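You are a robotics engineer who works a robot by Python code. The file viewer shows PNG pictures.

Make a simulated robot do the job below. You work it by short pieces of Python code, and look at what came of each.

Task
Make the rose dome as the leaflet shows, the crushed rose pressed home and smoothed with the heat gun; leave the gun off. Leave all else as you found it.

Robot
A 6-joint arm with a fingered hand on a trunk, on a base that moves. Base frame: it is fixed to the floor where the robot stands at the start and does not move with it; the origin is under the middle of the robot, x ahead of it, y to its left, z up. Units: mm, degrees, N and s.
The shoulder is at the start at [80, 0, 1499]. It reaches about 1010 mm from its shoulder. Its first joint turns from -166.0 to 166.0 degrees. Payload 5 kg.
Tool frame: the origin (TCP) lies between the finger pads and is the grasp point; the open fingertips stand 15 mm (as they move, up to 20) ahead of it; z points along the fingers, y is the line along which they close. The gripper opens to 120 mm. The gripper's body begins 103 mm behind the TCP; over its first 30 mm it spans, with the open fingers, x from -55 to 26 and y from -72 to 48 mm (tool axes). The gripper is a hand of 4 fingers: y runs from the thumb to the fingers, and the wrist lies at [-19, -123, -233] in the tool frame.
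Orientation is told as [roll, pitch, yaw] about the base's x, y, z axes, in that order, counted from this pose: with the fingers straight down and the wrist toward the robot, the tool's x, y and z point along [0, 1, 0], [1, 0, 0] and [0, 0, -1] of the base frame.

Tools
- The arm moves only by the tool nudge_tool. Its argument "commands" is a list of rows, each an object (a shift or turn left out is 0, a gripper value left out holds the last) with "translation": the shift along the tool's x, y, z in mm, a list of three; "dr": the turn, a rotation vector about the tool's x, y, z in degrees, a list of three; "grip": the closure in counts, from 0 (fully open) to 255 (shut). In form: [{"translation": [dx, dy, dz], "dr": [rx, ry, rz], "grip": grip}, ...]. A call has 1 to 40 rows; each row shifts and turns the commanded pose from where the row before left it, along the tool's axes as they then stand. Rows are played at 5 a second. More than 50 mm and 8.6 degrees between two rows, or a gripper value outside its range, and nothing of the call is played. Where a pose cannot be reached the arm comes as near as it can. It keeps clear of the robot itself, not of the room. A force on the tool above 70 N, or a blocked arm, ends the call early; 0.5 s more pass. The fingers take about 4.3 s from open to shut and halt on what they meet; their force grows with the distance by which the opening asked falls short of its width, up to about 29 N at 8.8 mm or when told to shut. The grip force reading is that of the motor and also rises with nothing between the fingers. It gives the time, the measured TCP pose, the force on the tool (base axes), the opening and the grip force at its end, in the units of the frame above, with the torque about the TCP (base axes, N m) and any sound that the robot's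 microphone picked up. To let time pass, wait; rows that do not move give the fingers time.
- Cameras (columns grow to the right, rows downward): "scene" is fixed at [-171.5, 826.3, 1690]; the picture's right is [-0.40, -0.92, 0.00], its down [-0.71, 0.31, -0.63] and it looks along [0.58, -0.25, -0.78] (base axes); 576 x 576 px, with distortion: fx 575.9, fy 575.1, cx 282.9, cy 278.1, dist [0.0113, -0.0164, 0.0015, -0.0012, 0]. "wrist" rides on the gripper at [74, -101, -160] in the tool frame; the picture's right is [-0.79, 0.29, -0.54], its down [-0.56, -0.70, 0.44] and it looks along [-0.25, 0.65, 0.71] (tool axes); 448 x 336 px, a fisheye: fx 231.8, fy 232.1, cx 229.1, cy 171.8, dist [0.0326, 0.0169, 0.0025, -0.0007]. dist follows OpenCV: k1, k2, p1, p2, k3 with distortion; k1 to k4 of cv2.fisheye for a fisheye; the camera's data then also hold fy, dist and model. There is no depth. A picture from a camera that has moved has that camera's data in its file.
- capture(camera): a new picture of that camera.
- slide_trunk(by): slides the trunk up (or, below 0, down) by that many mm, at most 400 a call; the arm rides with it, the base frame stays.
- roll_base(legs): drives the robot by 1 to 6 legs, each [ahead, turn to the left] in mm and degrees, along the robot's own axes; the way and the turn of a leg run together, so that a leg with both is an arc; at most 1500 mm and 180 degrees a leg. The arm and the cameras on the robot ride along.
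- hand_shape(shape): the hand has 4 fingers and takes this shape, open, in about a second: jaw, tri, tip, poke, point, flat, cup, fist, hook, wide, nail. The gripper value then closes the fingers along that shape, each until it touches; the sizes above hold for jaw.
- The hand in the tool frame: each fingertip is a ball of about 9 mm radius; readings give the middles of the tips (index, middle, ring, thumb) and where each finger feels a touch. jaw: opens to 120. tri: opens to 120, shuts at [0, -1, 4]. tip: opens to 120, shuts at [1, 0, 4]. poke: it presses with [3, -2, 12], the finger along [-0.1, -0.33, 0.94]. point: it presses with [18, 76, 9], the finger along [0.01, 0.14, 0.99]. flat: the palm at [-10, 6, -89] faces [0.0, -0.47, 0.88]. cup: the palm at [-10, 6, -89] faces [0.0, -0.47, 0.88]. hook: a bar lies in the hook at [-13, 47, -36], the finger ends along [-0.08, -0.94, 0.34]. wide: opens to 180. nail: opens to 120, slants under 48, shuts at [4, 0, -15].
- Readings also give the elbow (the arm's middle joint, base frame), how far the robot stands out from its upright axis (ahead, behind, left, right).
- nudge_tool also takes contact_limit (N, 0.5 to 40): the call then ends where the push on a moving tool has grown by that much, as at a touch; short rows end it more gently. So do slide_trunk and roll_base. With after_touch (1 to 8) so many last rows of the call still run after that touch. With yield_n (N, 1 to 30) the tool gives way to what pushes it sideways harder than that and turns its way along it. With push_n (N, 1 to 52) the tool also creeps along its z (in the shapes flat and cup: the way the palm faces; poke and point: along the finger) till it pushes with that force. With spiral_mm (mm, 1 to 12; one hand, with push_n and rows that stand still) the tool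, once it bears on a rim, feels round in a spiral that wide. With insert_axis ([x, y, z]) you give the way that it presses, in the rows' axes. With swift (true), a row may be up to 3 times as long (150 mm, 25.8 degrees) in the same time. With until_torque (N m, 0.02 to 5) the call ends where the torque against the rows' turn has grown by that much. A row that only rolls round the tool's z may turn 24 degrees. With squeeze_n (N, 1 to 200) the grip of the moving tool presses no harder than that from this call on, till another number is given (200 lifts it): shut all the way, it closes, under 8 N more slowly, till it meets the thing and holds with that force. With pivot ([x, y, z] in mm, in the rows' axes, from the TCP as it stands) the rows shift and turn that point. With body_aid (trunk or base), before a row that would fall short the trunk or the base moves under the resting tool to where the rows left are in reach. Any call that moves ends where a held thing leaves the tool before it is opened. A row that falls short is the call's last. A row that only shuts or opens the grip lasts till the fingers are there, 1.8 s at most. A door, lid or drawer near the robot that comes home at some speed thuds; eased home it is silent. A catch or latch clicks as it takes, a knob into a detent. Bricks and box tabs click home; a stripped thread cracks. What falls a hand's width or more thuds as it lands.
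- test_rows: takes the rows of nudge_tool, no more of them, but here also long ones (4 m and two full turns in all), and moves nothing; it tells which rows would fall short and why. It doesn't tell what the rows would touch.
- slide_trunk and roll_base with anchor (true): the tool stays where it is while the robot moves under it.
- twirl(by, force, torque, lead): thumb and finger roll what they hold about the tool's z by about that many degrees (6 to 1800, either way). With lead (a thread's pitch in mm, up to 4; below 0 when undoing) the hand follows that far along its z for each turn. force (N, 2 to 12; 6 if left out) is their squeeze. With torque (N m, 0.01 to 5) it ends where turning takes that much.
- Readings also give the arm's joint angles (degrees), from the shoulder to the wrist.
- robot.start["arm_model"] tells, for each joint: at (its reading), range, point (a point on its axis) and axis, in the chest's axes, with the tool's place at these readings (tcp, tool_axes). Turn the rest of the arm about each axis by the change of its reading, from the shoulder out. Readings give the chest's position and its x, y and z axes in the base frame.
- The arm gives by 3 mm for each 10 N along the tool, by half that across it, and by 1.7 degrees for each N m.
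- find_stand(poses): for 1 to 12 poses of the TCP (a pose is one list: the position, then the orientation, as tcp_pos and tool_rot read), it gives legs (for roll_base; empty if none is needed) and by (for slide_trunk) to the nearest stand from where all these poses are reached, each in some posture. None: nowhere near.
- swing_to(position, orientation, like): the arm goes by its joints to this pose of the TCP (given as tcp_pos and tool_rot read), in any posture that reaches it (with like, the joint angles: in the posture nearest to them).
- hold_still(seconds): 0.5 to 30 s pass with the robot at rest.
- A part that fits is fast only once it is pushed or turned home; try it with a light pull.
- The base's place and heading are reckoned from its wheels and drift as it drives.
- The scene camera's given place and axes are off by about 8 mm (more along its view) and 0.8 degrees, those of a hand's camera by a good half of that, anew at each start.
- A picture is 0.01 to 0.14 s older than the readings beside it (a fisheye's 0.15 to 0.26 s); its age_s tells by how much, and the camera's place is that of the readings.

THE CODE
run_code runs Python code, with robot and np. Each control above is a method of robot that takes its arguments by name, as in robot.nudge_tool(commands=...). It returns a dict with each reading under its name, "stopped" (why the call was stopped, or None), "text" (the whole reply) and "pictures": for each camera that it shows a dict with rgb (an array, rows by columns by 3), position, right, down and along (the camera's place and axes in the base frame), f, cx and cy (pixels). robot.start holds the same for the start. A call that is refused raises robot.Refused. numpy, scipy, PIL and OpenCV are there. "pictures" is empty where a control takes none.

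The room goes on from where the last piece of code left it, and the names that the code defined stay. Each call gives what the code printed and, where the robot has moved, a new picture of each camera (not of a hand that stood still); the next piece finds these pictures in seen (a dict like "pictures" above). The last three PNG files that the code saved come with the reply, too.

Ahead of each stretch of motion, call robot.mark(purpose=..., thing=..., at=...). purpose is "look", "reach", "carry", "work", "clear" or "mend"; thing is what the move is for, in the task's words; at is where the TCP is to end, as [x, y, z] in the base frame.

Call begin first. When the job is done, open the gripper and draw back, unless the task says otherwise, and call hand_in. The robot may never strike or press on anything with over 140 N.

Request:
begin()

```text
The code runs in /workdir/runs/start0.
time_s: 0.0
tcp_pos: [-57.7, 593.8, 1016.0]
tool_rot: [0.0, 0.0, -0.1]
force: [0.8, -0.4, 0.4]
wrist_torque: [-0.01, 0.01, 0.0]
finger_gap: 119.7
grip_force: 0.0
shape: jaw
fingertips: [[9.2, 67.5, 3.5], [-14.4, 69.3, 4.9], [-35.9, 69.7, 0.1], [0.6, -68.9, 2.2]]
joint angles: [-114.5, 39.8, 0.0, 63.3, -37.2, -115.1, 101.8]
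elbow: [-41.8, 264.8, 1209.0]
trunk travel left (down, up): [-778.0, 62.0]
robot x, y, heading: [-1.3, -0.8, -0.1]
stands out: [296.0, 296.0, 684.0, 338.0]
chest position: [-0.3, 0.2, 1499.4]
chest axes: [[1.0, 0.0, 0.0], [0.0, 1.0, -0.0002], [0.0, 0.0002, 1.0]]
at 0 s; pictures: scene, wrist
```

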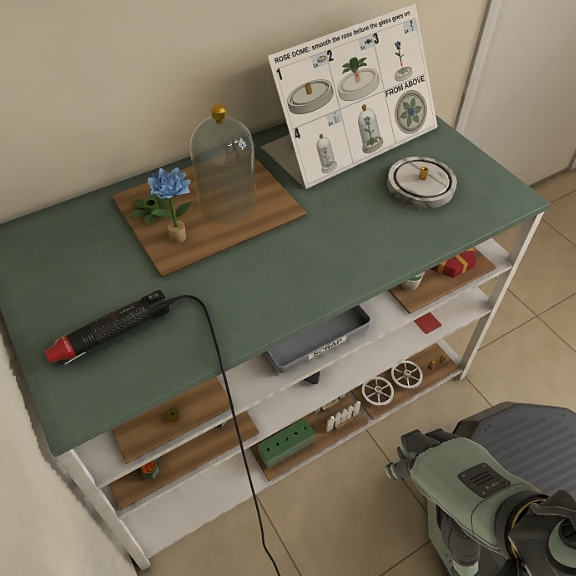

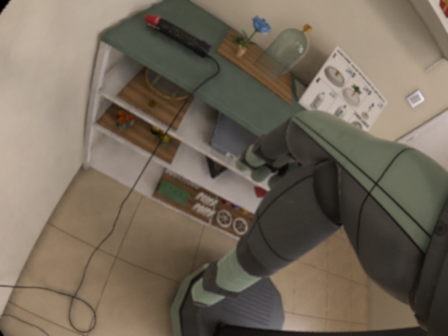

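```python
from PIL import Image
import cv2, json
S=robot.start
print({k:v for k,v in S.items() if k not in('pictures',)})
for k,p in S['pictures'].items():
    print(k,{a:b for a,b in p.items() if a!='rgb'})
def crop(p,box,s,name):
    im=Image.fromarray(p['rgb'] if isinstance(p,dict) else p).crop(box)
    im=im.resize((int(im.width*s),int(im.height*s)),Image.BICUBIC); im.save(name)
sc=S['pictures']['scene']
crop(sc,(260,0,460,200),5,'a.png')
crop(sc,(100,90,310,290),5,'b.png')
crop(sc,(30,260,230,400),5,'c.png')
```

```text
{'stopped': None, 'text': 'time_s: 0.0\ntcp_pos: [-57.7, 593.8, 1016.0]\ntool_rot: [0.0, 0.0, -0.1]\nforce: [0.8, -0.4, 0.4]\nwrist_torque: [-0.01, 0.01, 0.0]\nfinger_gap: 119.7\ngrip_force: 0.0\nshape: jaw\nfingertips: [[9.2, 67.5, 3.5], [-14.4, 69.3, 4.9], [-35.9, 69.7, 0.1], [0.6, -68.9, 2.2]]\njoint angles: [-114.5, 39.8, 0.0, 63.3, -37.2, -115.1, 101.8]\nelbow: [-41.8, 264.8, 1209.0]\ntrunk travel left (down, up): [-778.0, 62.0]\nrobot x, y, heading: [-1.3, -0.8, -0.1]\nstands out: [296.0, 296.0, 684.0, 338.0]\nchest position: [-0.3, 0.2, 1499.4]\nchest axes: [[1.0, 0.0, 0.0], [0.0, 1.0, -0.0002], [0.0, 0.0002, 1.0]]', 'time_s': 0.0, 'tcp_pos': [-57.7, 593.8, 1016.0], 'tool_rot': [0.0, 0.0, -0.1], 'force': [0.8, -0.4, 0.4], 'wrist_torque': [-0.01, 0.01, 0.0], 'finger_gap': 119.7, 'grip_force': 0.0, 'shape': 'jaw', 'fingertips': [[9.2, 67.5, 3.5], [-14.4, 69.3, 4.9], [-35.9, 69.7, 0.1], [0.6, -68.9, 2.2]], 'joint angles': [-114.5, 39.8, 0.0, 63.3, -37.2, -115.1, 101.8], 'elbow': [-41.8, 264.8, 1209.0], 'trunk travel left (down, up)': [-778.0, 62.0], 'robot x, y, heading': [-1.3, -0.8, -0.1], 'stands out': [296.0, 296.0, 684.0, 338.0], 'chest position': [-0.3, 0.2, 1499.4], 'chest axes': [[1.0, 0.0, 0.0], [0.0, 1.0, -0.0002], [0.0, 0.0002, 1.0]],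 'arm_model': {'at': [-114.48, 39.79, 0.0, 63.31, -37.21, -115.08, 101.84], 'range': [[-164.0, 164.0], [-66.0, 124.0], [0.0, 0.0], [2.0, 147.0], [-164.0, 164.0], [-115.0, 115.0], [-172.0, 172.0]], 'point': [[80.0, -0.3, 105.1], [80.0, -0.3, 0.1], [47.6, 70.8, -93.8], [-40.2, 263.9, -287.9], [-87.8, 368.3, -301.0], [-181.0, 573.2, -248.6], [-138.9, 573.2, -304.5]], 'axis': [[0.0, 0.0002, -1.0], [0.9101, 0.4143, 0.0001], [0.0, 0.0, 0.0], [0.9101, 0.4143, 0.0001], [-0.4035, 0.8864, 0.2268], [0.7816, 0.2051, 0.589], [0.6018, 0.0001, -0.7986]], 'slides': [False, False, False, False, False, False, False], 'tcp': [-58.1, 592.7, -481.5], 'tool_axes': [[-0.0001, 1.0, 0.0001], [1.0, 0.0001, 0.0], [0.0, 0.0001, -1.0]]}}
scene {'position': array([-171.5,  826.3, 1690. ]), 'right': array([-0.3998, -0.9166,  0.    ]), 'down': array([-0.712 ,  0.3106, -0.6297]), 'along': array([ 0.5772, -0.2518, -0.7768]), 'f': 575.9, 'cx': 282.9, 'cy': 278.1, 'fy': 575.1, 'dist': array([ 0.0113, -0.0164,  0.0015, -0.0012,  0.    ]), 'model': 'radial', 'age_s': 0.04}
wrist {'position': array([-159.3,  667.2, 1178.2]), 'right': array([ 0.2872, -0.7901,  0.5414]), 'down': array([-0.7005, -0.5588, -0.444 ]), 'along': array([ 0.6534, -0.2518, -0.714 ]), 'f': 231.8, 'cx': 229.1, 'cy': 171.8, 'fy': 232.1, 'dist': array([ 0.0326,  0.0169,  0.0025, -0.0007]), 'model': 'fisheye', 'age_s': 0.205}
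at 0 s; pictures: a.png, b.png, c.png
```

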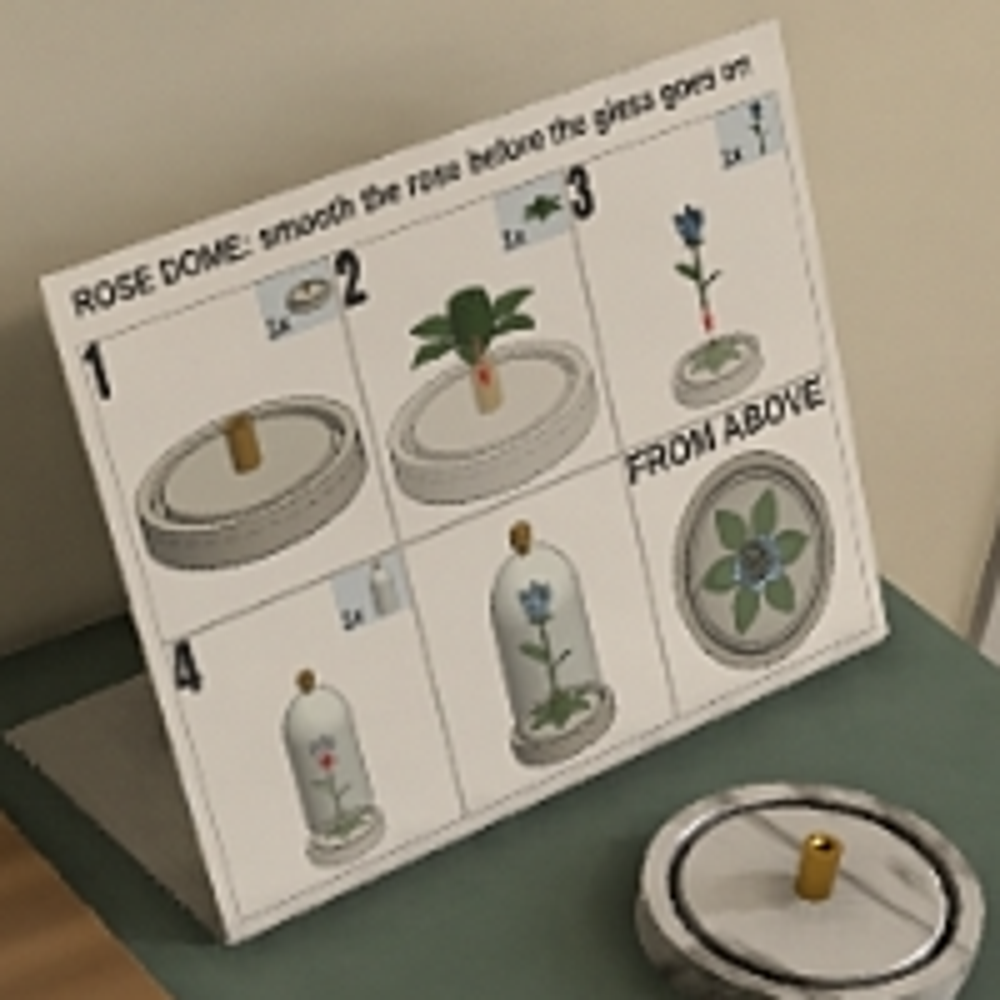

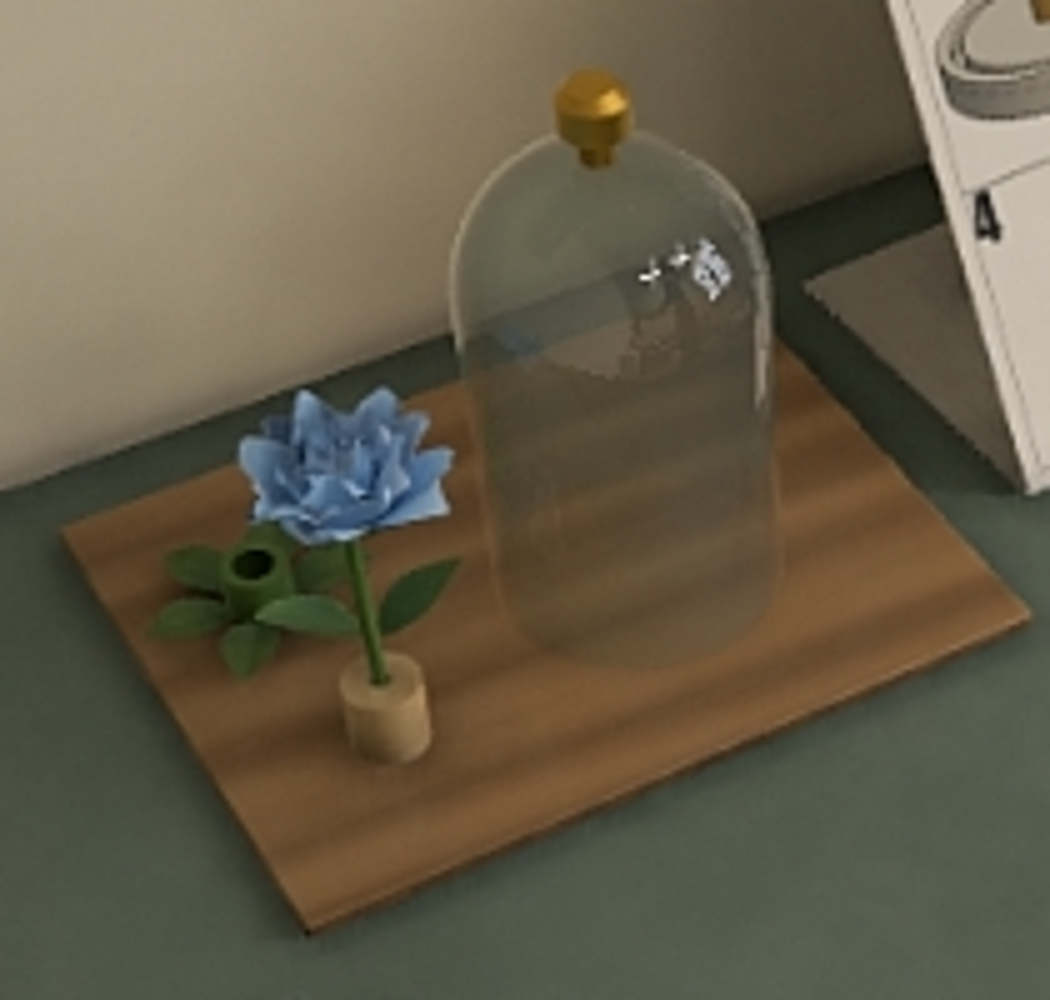

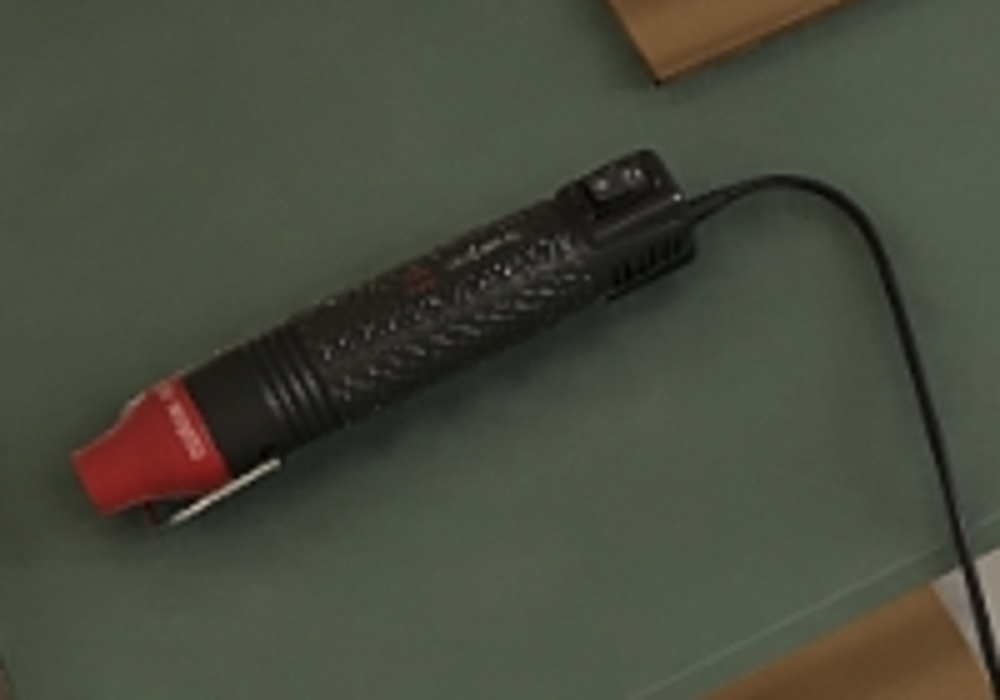

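```python
def avg(cam,n=6):
    ps=[robot.capture(camera=cam)['pictures'][cam] for i in range(n)]
    p=dict(ps[-1]); p['rgb']=np.mean([q['rgb'].astype(float) for q in ps],0).round().astype(np.uint8)
    return p
sc0=avg('scene',8); wr0=avg('wrist',8)
def ray(p,u,v):
    K=np.array([[p['f'],0,p['cx']],[0,p['fy'],p['cy']],[0,0,1.]])
    pt=np.array([[[u,v]]],float)
    if p['model']=='fisheye': n=cv2.fisheye.undistortPoints(pt,K,np.array(p['dist'],float))[0,0]
    else: n=cv2.undistortPoints(pt,K,np.array(p['dist'],float))[0,0]
    d=n[0]*np.array(p['right'])+n[1]*np.array(p['down'])+np.array(p['along'])
    return np.array(p['position'],float),d/np.linalg.norm(d)
def proj(p,P):
    P=np.atleast_2d(np.array(P,float))-p['position']
    Q=np.stack([P@p['right'],P@p['down'],P@p['along']],1)
    K=np.array([[p['f'],0,p['cx']],[0,p['fy'],p['cy']],[0,0,1.]])
    if p['model']=='fisheye': r=cv2.fisheye.projectPoints(Q[None],np.zeros(3),np.zeros(3),K,np.array(p['dist'],float))[0][0]
    else: r=cv2.projectPoints(Q,np.zeros(3),np.zeros(3),K,np.array(p['dist'],float))[0][:,0]
    return r
def onz(p,u,v,z):
    o,d=ray(p,u,v); return o+d*(z-o[2])/d[2]
def tri(*obs):
    A=np.zeros((3,3));b=np.zeros(3);rs=[]
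    for p,u,v in obs:
        o,d=ray(p,u,v);M=np.eye(3)-np.outer(d,d);A+=M;b+=M@o;rs.append((o,M))
    X=np.linalg.solve(A,b)
    return X.round(1),[round(float(np.linalg.norm(M@(X-o))),1) for o,M in rs]
from PIL import ImageDraw
def gcrop(p,box,s,name,step=10,gain=1.0,pts=None):
    a=p['rgb'] if isinstance(p,dict) else p
    if gain!=1: a=(255*(a/255.)**(1/gain)).astype(np.uint8)
    im=Image.fromarray(a).crop(box)
    im=im.resize((int(im.width*s),int(im.height*s)),Image.BICUBIC)
    d=ImageDraw.Draw(im)
    for u in range((box[0]//step+1)*step,box[2],step):
        x=(u-box[0]+.5)*s; d.line([x,0,x,8],fill='yellow'); d.text((x-8,9),str(u),fill='yellow')
        for v in range((box[1]//step+1)*step,box[3],step):
            y=(v-box[1]+.5)*s; d.point([(x,y),(x+1,y),(x,y+1),(x-1,y),(x,y-1)],fill='cyan')
    for v in range((box[1]//step+1)*step,box[3],step):
        y=(v-box[1]+.5)*s; d.line([0,y,8,y],fill='yellow'); d.text((10,y-5),str(v),fill='yellow')
    if pts is not None:
        for u,v in pts:
            x=(u-box[0]+.5)*s;y=(v-box[1]+.5)*s; d.ellipse([x-1.5,y-1.5,x+1.5,y+1.5],fill='red')
    im.save(name)
gcrop(wr0,(80,0,260,130),6,'a.png')
gcrop(wr0,(240,0,440,150),5,'b.png')
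gcrop(sc0,(0,0,576,576),2,'c.png',step=50)
print(robot.capture(camera='scene')['text'])
```

```text
taken
at 0 s; pictures: a.png, b.png, c.png
```

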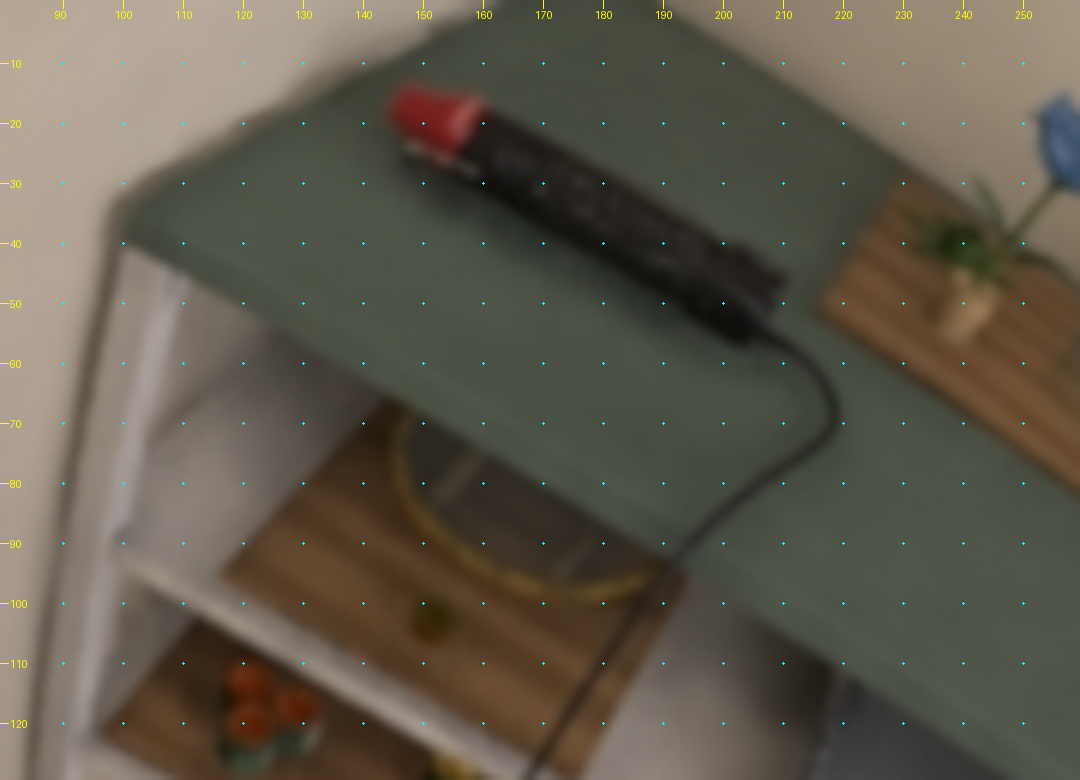

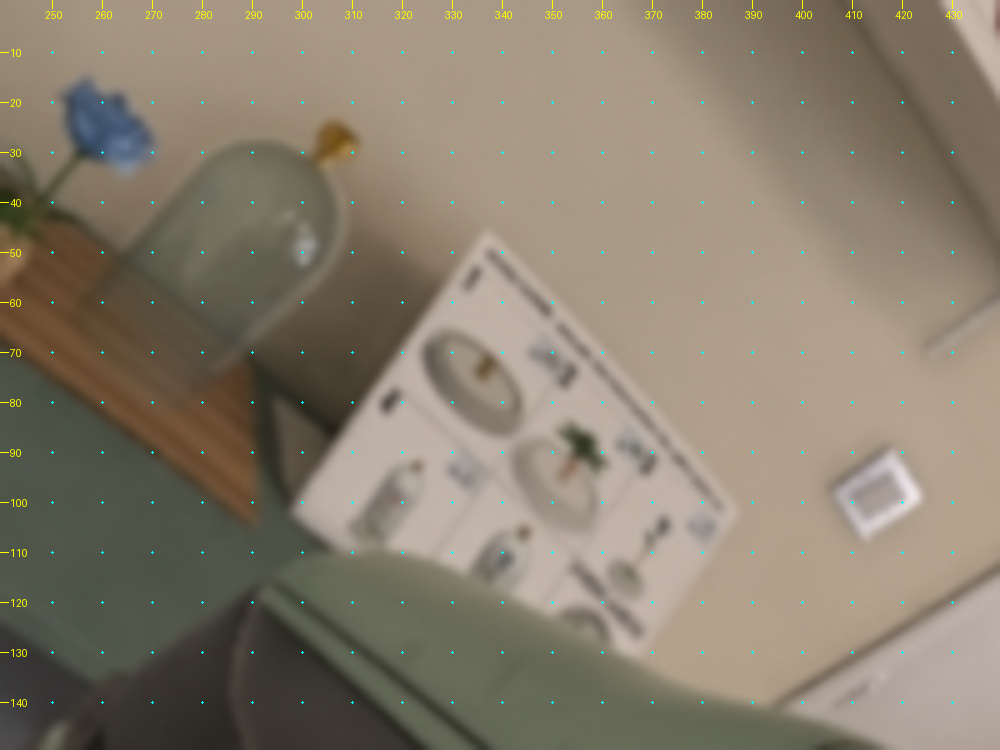

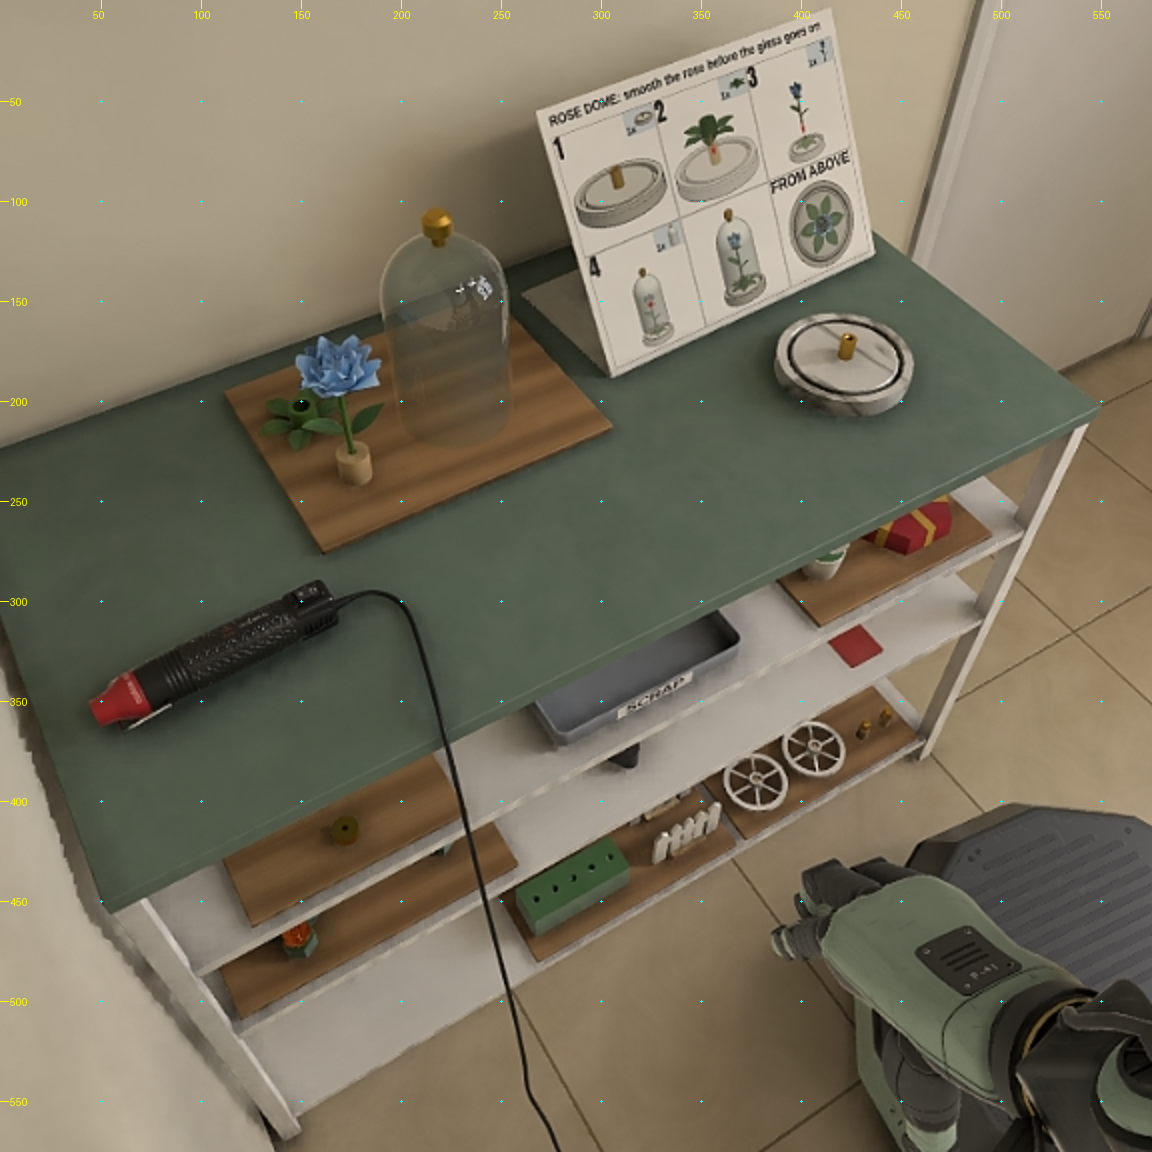

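```python
T=lambda a,b:tri((sc0,*a),(wr0,*b))
print('table FL',T((54,452),(99,35)))
print('board FL',T((161.5,276),(215.5,51)))
print('board FR',T((305.5,212.5),(290.5,104.5)))
print('board BL',T((112,196),(230,28.5)))
print('leaflet BL',T((305.5,188),(297.5,102)))
print('leaflet TL',T((268,55),(337,45.5)))
print('leaflet TR',T((415,4),(387,102)))
print('knob',T((218.3,111),(306.5,27.5)))
print('rose',T((169,184),(260.5,25.5)))
print('nozzle',T((47,356),(145.5,16.5)))
print('holder',T((177,233),(241,51)))
gcrop(sc0,(370,140,470,220),10,'a.png')
gcrop(sc0,(120,160,210,250),11,'b.png',gain=1.3)
gcrop(sc0,(90,280,180,350),11,'c.png',gain=1.8)
```

```text
table FL (array([ 306. , 1011.6,  807.7]), [2.1, 2.1])
board FL (array([574.1, 754.3, 823.2]), [5.2, 5.2])
board FR (array([617. , 424.8, 825.6]), [4.8, 4.8])
board BL (array([833.9, 789.6, 826.5]), [6.1, 6.1])
leaflet BL (array([691.3, 389.8, 821.1]), [5.0, 5.0])
leaflet TL (array([ 829.1,  416.5, 1073.9]), [5.6, 5.6])
leaflet TR (array([ 896.1,   29.8, 1073.3]), [5.4, 5.4])
knob (array([ 715.5,  566. , 1055.5]), [4.2, 4.2])
rose (array([662.6, 690.8, 964.3]), [4.6, 4.6])
nozzle (array([471.2, 985.6, 835.2]), [4.7, 4.7])
holder (array([650.7, 692. , 847.1]), [9.4, 9.4])
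at 0 s; pictures: a.png, b.png, c.png
```

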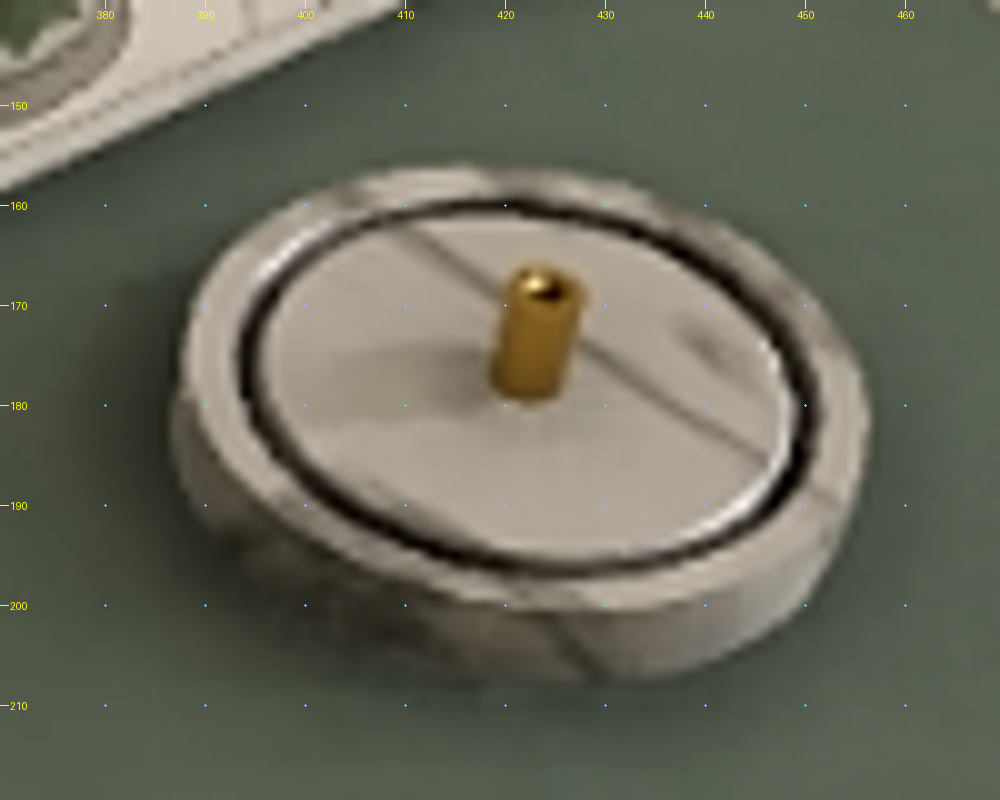

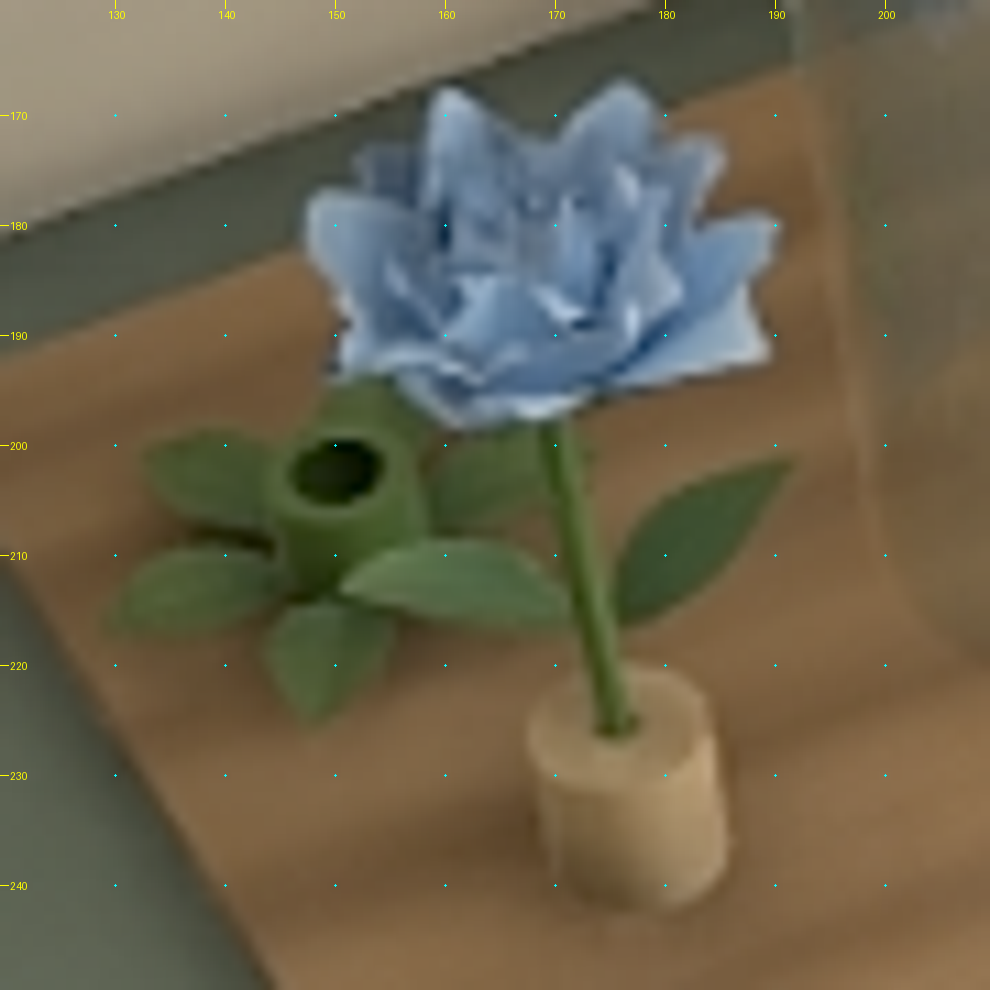

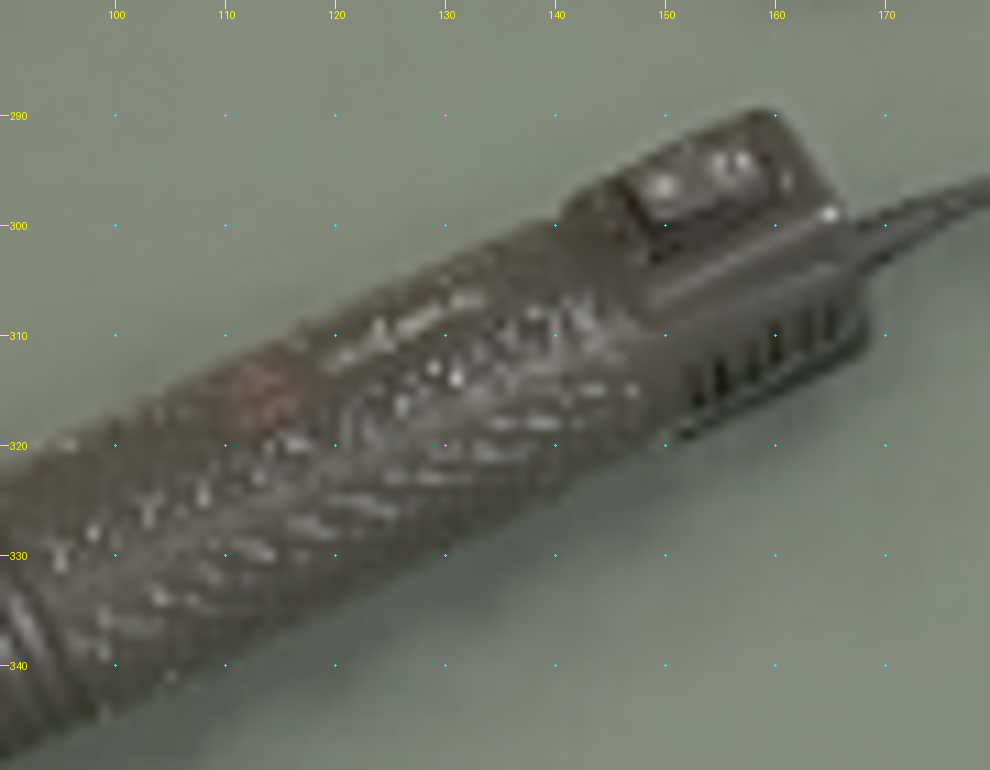

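```python
Z=815
for n,(u,v),z in [('tFL',(54,452),Z),('tFR',(549,203),Z),('tBR',(437,116),Z),('tB',(0,224),Z),('tL',(0,306),Z),
 ('basebottomtube',(422,177),Z+20),('tubetop',(423.8,168),Z+50),('ringtop',(150.3,202.3),Z+30),('holderbottom',(177.5,237),Z+4),('holdertop',(175.7,225.5),Z+38),
 ('domebottom',(228,204),Z+4),('knob',(218.3,111),Z+240),('rocker',(153,296),Z+50),('nozzle',(47,356),Z+25),('rear',(166,302),Z+25),('cordloop',(195,297),Z+3),('cordedge',(222,368),Z+3),
 ('baseL',(387.5,176),Z+20),('baseR',(456,181),Z+20),('grooveL',(394,176),Z+20),('grooveR',(450,180),Z+20),('leafBL',(305.5,188),Z),('leafBR',(437,127),Z)]:
    print(n,onz(sc0,u,v,z).round())
print(onz(sc0,143,568,0),onz(sc0,462,379,0))
gcrop(wr0,(0,0,448,336),2.6,'a.png',step=50,gain=1.3)
crop(sc0,(330,10,445,160),8,'b.png')
```

```text
tFL [ 300. 1011.  815.]
tFR [440. -76. 815.]
tBR [808. -28. 815.]
tB [ 853. 1031.  815.]
tL [ 629. 1056.  815.]
basebottomtube [606. 148. 835.]
tubetop [603. 153. 865.]
ringtop [758. 726. 845.]
holderbottom [663. 700. 819.]
holdertop [663. 699. 853.]
domebottom [714. 570. 819.]
knob [ 715.  570. 1055.]
rocker [497. 789. 865.]
nozzle [464. 988. 840.]
rear [494. 770. 840.]
cordloop [501. 715. 818.]
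cordedge [335. 720. 818.]
baseL [640. 217. 835.]
baseR [565.  87. 835.]
grooveL [634. 204. 835.]
grooveR [573.  97. 835.]
leafBL [697. 392. 815.]
leafBR [770.  -3. 815.]
[ 318.23949262 1020.30741461    0.        ] [453.89249161 -92.64670686   0.        ]
at 0 s; pictures: a.png, b.png
```

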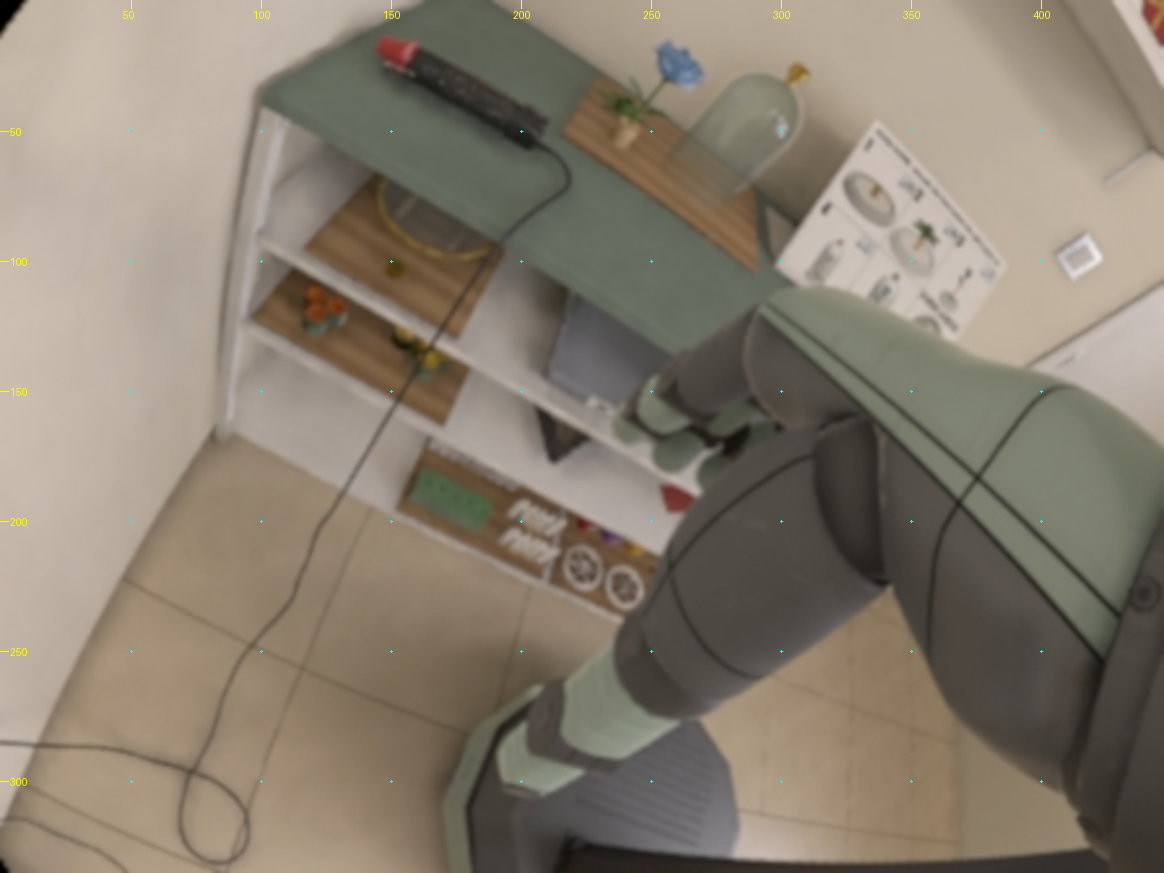

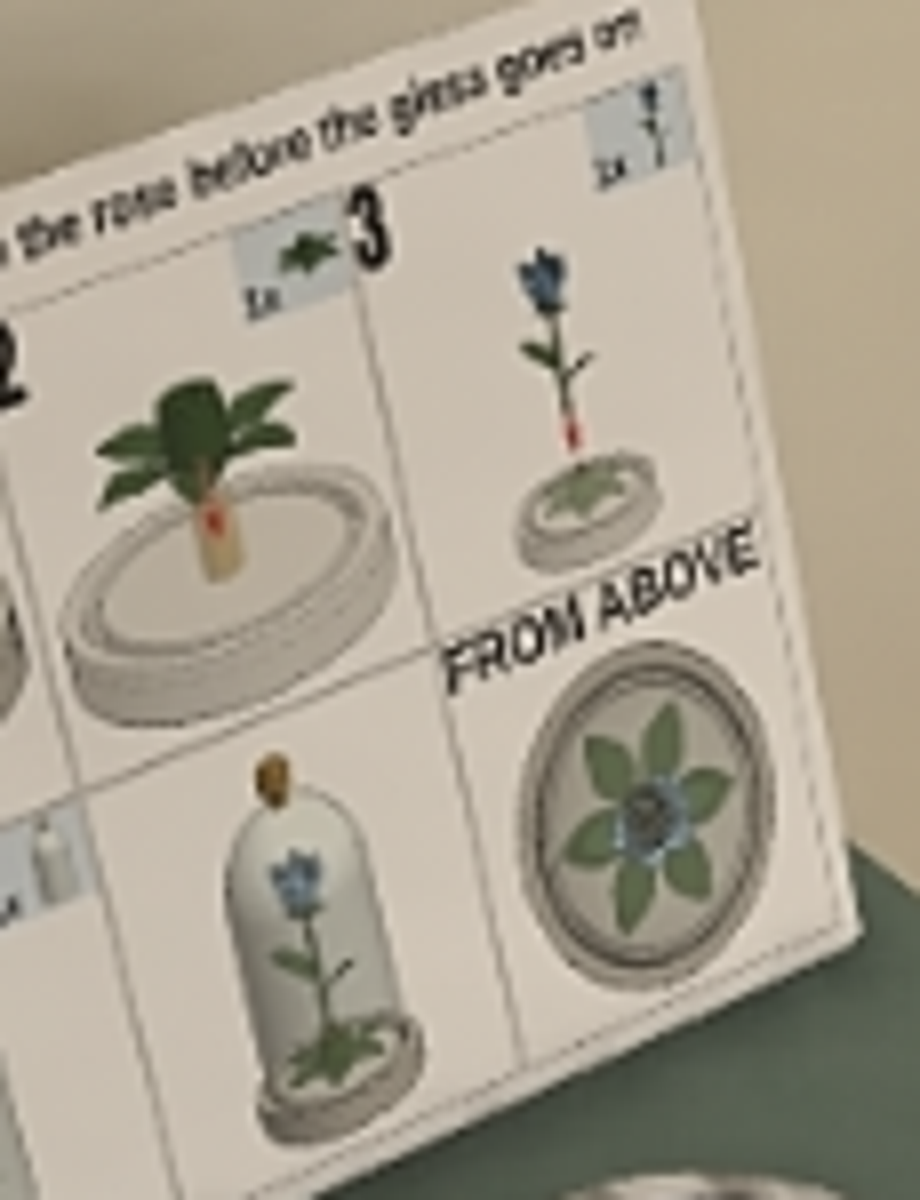

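```python
for uv in [(123,202),(113,230),(95,250),(74,297),(69,315),(82,332),(96,318),(40,287),(0,286),(0,315),(48,335)]:
    print('cord',uv,onz(wr0,*uv,3).round())
for uv in [(263,545),(277,575),(143,568)]: print('scene cord',onz(sc0,*uv,3).round())
for uv in [(82,168),(48,222),(0,305)]: print('wall',onz(wr0,*uv,0).round())
gcrop(sc0,(380,380,576,576),5,'a.png',gain=1.5)
gcrop(wr0,(150,230,330,336),6,'b.png',gain=1.5)
from scipy.spatial.transform import Rotation as Rot
from scipy.optimize import least_squares
AM=S['arm_model']; q0=np.array(AM['at']); PT=np.array(AM['point']); AX=np.array(AM['axis']); RNG=np.array(AM['range'])
R0=np.array([[0,1,0],[1,0,0],[0,0,-1.]]).T
def Rof(rpy): return Rot.from_euler('xyz',rpy,degrees=True).as_matrix()@R0
def rpyof(R): return Rot.from_matrix(R@R0.T).as_euler('xyz',degrees=True)
def fk(q):
    R=np.eye(3);t=np.zeros(3);pts=[]
    for i in range(7):
        pts.append(R@PT[i]+t)
        if i==2: continue
        Ri=Rot.from_rotvec(AX[i]/np.linalg.norm(AX[i])*np.radians(q[i]-q0[i])).as_matrix()
        t=t+R@(PT[i]-Ri@PT[i]); R=R@Ri
    return R@np.array(AM['tcp'])+t, R@np.array(AM['tool_axes']).T, np.array(pts)
for q in [[0,0,0,0,0,0,0],[0,45,0,90,0,0,0],[0,90,0,2,0,0,0],[0,0,0,147,0,0,0],[0,0,0,90,0,45,0]]:
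    p,R,pts=fk(q);print(q,p.round(),rpyof(R).round(),pts[3].round(),pts[5].round(),np.linalg.norm(pts[5]-pts[1]))
print(robot.find_stand(poses=[[758,726,840,0,0,-70],[606,150,880,0,0,-30],[480,880,840,0,0,7]]))
```

```text
cord (123, 202) [308. 733.   3.]
cord (113, 230) [152. 699.   3.]
cord (95, 250) [ 19. 722.   3.]
cord (74, 297) [-220.  698.    3.]
cord (69, 315) [-302.  680.    3.]
cord (82, 332) [-341.  597.    3.]
cord (96, 318) [-255.  569.    3.]
cord (40, 287) [-263.  849.    3.]
cord (0, 286) [-362. 1001.    3.]
cord (0, 315) [-464.  937.    3.]
cord (48, 335) [-426.  720.    3.]
scene cord [242. 705.   3.]
scene cord [158. 699.   3.]
scene cord [ 317. 1020.    3.]
wall [ 334. 1020.    0.]
wall [  2. 984.   0.]
wall [-429.  959.    0.]
[0, 0, 0, 0, 0, 0, 0] [   38.    19. -1007.] [ 0. 37.  0.] [ 119.   -0. -407.] [  80.   -0. -747.] 746.9590957543342
[0, 45, 0, 90, 0, 0, 0] [876.  19. 107.] [ 180.  -82. -180.] [ 395.   -0. -260.] [663.  -0. -48.] 584.9176762124441
[0, 90, 0, 2, 0, 0, 0] [1089.   19.  -21.] [  0. -55.  -0.] [487.  -0.  39.] [828.  -0.  12.] 748.1989788343958
[0, 0, 0, 147, 0, 0, 0] [513.  19.  52.] [ 180.  -70. -180.] [ 119.   -0. -407.] [ 336.   -0. -143.] 293.6110966806155
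[0, 0, 0, 90, 0, 45, 0] [ 672.   19. -292.] [ 180.  -82. -180.] [ 119.   -0. -407.] [ 459.   -0. -446.] 584.917676212444
{'stopped': None, 'text': 'legs: [[0.0, 80.5], [456.2, 0.0], [0.0, -80.5]]\nby: -200.0', 'legs': [[0.0, 80.5], [456.2, 0.0], [0.0, -80.5]], 'by': -200.0, 'pictures': {}}
at 0 s; pictures: scene, wrist, a.png, b.png
```

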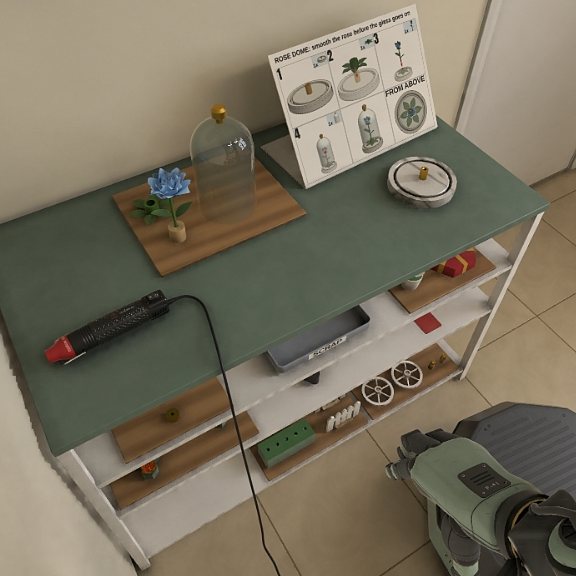

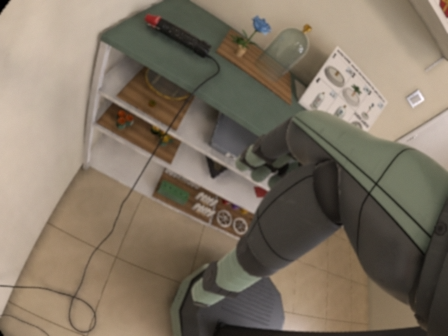

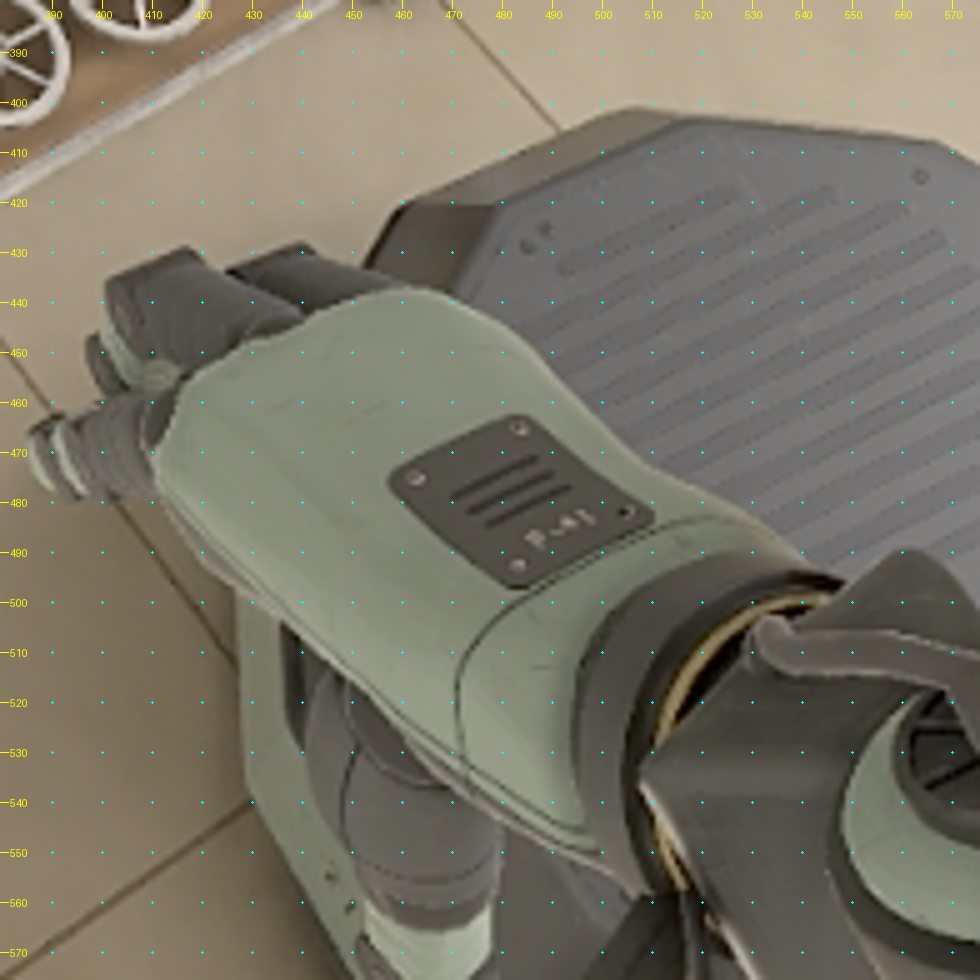

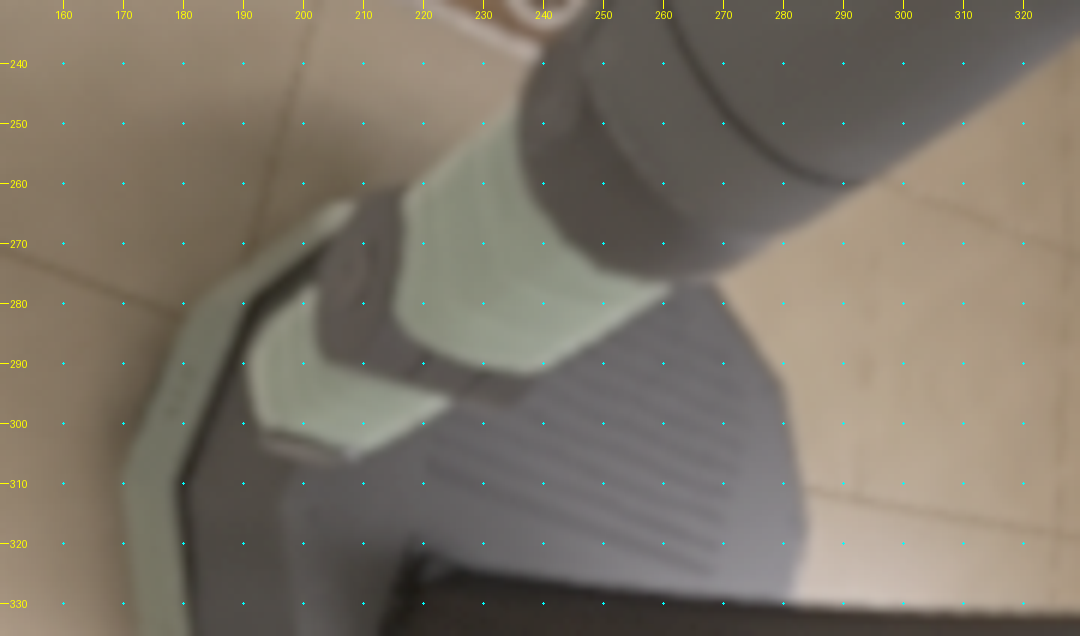

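```python
for z in (150,200,250,300):
    print(z,[onz(sc0,*uv,z)[:2].round().tolist() for uv in [(459,421),(506,401),(428,500),(429,537),(455,576),(567,408)]],[onz(wr0,*uv,z)[:2].round().tolist() for uv in [(205,263),(183,279),(170,309),(172,335)]])
def ik(P,R,chest,head,qi):
    Rc=Rot.from_euler('z',head,degrees=True).as_matrix()
    Pc=Rc.T@(np.array(P,float)-chest); Rr=Rc.T@R
    idx=[0,1,3,4,5,6]
    def f(x):
        q=np.zeros(7);q[idx]=x;p,Rq,_=fk(q)
        return np.r_[p-Pc,300*Rot.from_matrix(Rq@Rr.T).as_rotvec()]
    x0=np.clip(np.array(qi,float)[idx],RNG[idx,0]+.01,RNG[idx,1]-.01)
    r=least_squares(f,x0,bounds=(RNG[idx,0],RNG[idx,1]),max_nfev=60)
    q=np.zeros(7);q[idx]=r.x;pts=fk(q)[2]@Rc.T+chest
    return q,np.linalg.norm(r.fun),pts
def Rt(yaw,lean=0,pitch=0):
    # lean>0: body of the hand leans to tool +x ; pitch>0: hand more upright (body to tool +y)
    return Rof([0,0,yaw])@Rot.from_euler('y',-lean,degrees=True).as_matrix()@Rot.from_euler('x',pitch,degrees=True).as_matrix()
# rough hand model: spheres (tool frame)
def seg(a,b,r,n=6): return [np.r_[np.array(a)+(np.array(b)-np.array(a))*t,r] for t in np.linspace(0,1,n)]
HB=[]
for x in (-38,-15,7): HB+=seg((x,30,-100),(x,-55,-150),23)
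HB+=seg((-19,-70,-165),(-19,-123,-233),42)+seg((74,-101,-160),(30,-110,-190),25,3)+seg((5,-50,-120),(3,-60,-60),20)+seg((3,-60,-60),(0,-40,-10),12)+seg((8,55,-80),(8,50,-20),12)+seg((-38,40,-70),(-38,20,-50),14)
HB=np.array(HB)
def cyl(pts,c,r,z0,z1):
    dr=np.hypot(pts[:,0]-c[0],pts[:,1]-c[1])-r; dz=np.maximum(z0-pts[:,2],pts[:,2]-z1)
    return np.where((dr>0)&(dz>0),np.hypot(dr,dz),np.maximum(dr,dz))
print(Rt(0,20)@[0,0,-100],Rt(0,0,20)@[0,0,-100])
ring=np.array([758,726,838.])
for yaw in (20,0,-15,-30,-45,-60):
  for lean in (0,15,25,35):
    for pitch in (0,):
        R=Rt(yaw,lean,pitch);W=HB[:,:3]@R.T+ring
        c=(cyl(W,(663,697),40,945,980)-HB[:,3]).min()
        w=R@[-19,-123,-233]+ring
        print(yaw,lean,pitch,'clear',round(c),'wrist',w.round(),round(np.hypot(w[0]-145,w[1]-360)))
```

```text
150 [[288.0, 75.0], [286.0, -87.0], [135.0, 278.0], [56.0, 325.0], [-45.0, 316.0], [197.0, -236.0]] [[198.0, 241.0], [77.0, 314.0], [-74.0, 317.0], [-177.0, 264.0]]
200 [[273.0, 100.0], [271.0, -58.0], [125.0, 296.0], [49.0, 341.0], [-49.0, 333.0], [185.0, -202.0]] [[181.0, 262.0], [65.0, 332.0], [-78.0, 334.0], [-176.0, 284.0]]
250 [[258.0, 124.0], [256.0, -28.0], [115.0, 313.0], [41.0, 358.0], [-53.0, 349.0], [173.0, -167.0]] [[163.0, 283.0], [54.0, 349.0], [-82.0, 351.0], [-175.0, 303.0]]
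300 [[244.0, 149.0], [241.0, 2.0], [105.0, 331.0], [34.0, 374.0], [-57.0, 366.0], [161.0, -133.0]] [[146.0, 303.0], [42.0, 366.0], [-86.0, 368.0], [-174.0, 323.0]]
[ 0.         34.20201433 93.96926208] [34.20201433  0.         93.96926208]
20 0 0 clear -19 wrist [ 649.  666. 1071.] 590
20 15 0 clear -20 wrist [ 628.  723. 1068.] 604
20 25 0 clear -20 wrist [ 615.  760. 1057.] 617
20 35 0 clear -2 wrist [ 602.  795. 1040.] 631
0 0 0 clear -19 wrist [ 635.  707. 1071.] 600
0 15 0 clear -13 wrist [ 635.  768. 1068.] 638
0 25 0 clear 6 wrist [ 635.  807. 1057.] 663
0 35 0 clear 29 wrist [ 635.  844. 1040.] 689
-15 0 0 clear -19 wrist [ 634.  739. 1071.] 619
-15 15 0 clear 2 wrist [ 650.  798. 1068.] 669
-15 25 0 clear 25 wrist [ 660.  836. 1057.] 702
-15 35 0 clear 48 wrist [ 670.  872. 1040.] 733
-30 0 0 clear -17 wrist [ 642.  771. 1071.] 645
-30 15 0 clear 15 wrist [ 672.  824. 1068.] 702
-30 25 0 clear 39 wrist [ 692.  858. 1057.] 740
-30 35 0 clear 62 wrist [ 711.  890. 1040.] 775
-45 0 0 clear -13 wrist [ 658.  800. 1071.] 675
-45 15 0 clear 25 wrist [ 701.  843. 1068.] 736
-45 25 0 clear 48 wrist [ 728.  870. 1057.] 775
-45 35 0 clear 67 wrist [ 755.  896. 1040.] 812
-60 0 0 clear -4 wrist [ 680.  823. 1071.] 708
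-60 15 0 clear 30 wrist [ 733.  853. 1068.] 768
-60 25 0 clear 51 wrist [ 767.  873. 1057.] 806
-60 35 0 clear 63 wrist [ 799.  892. 1040.] 843
at 0 s; pictures: none, as the robot has not moved
```

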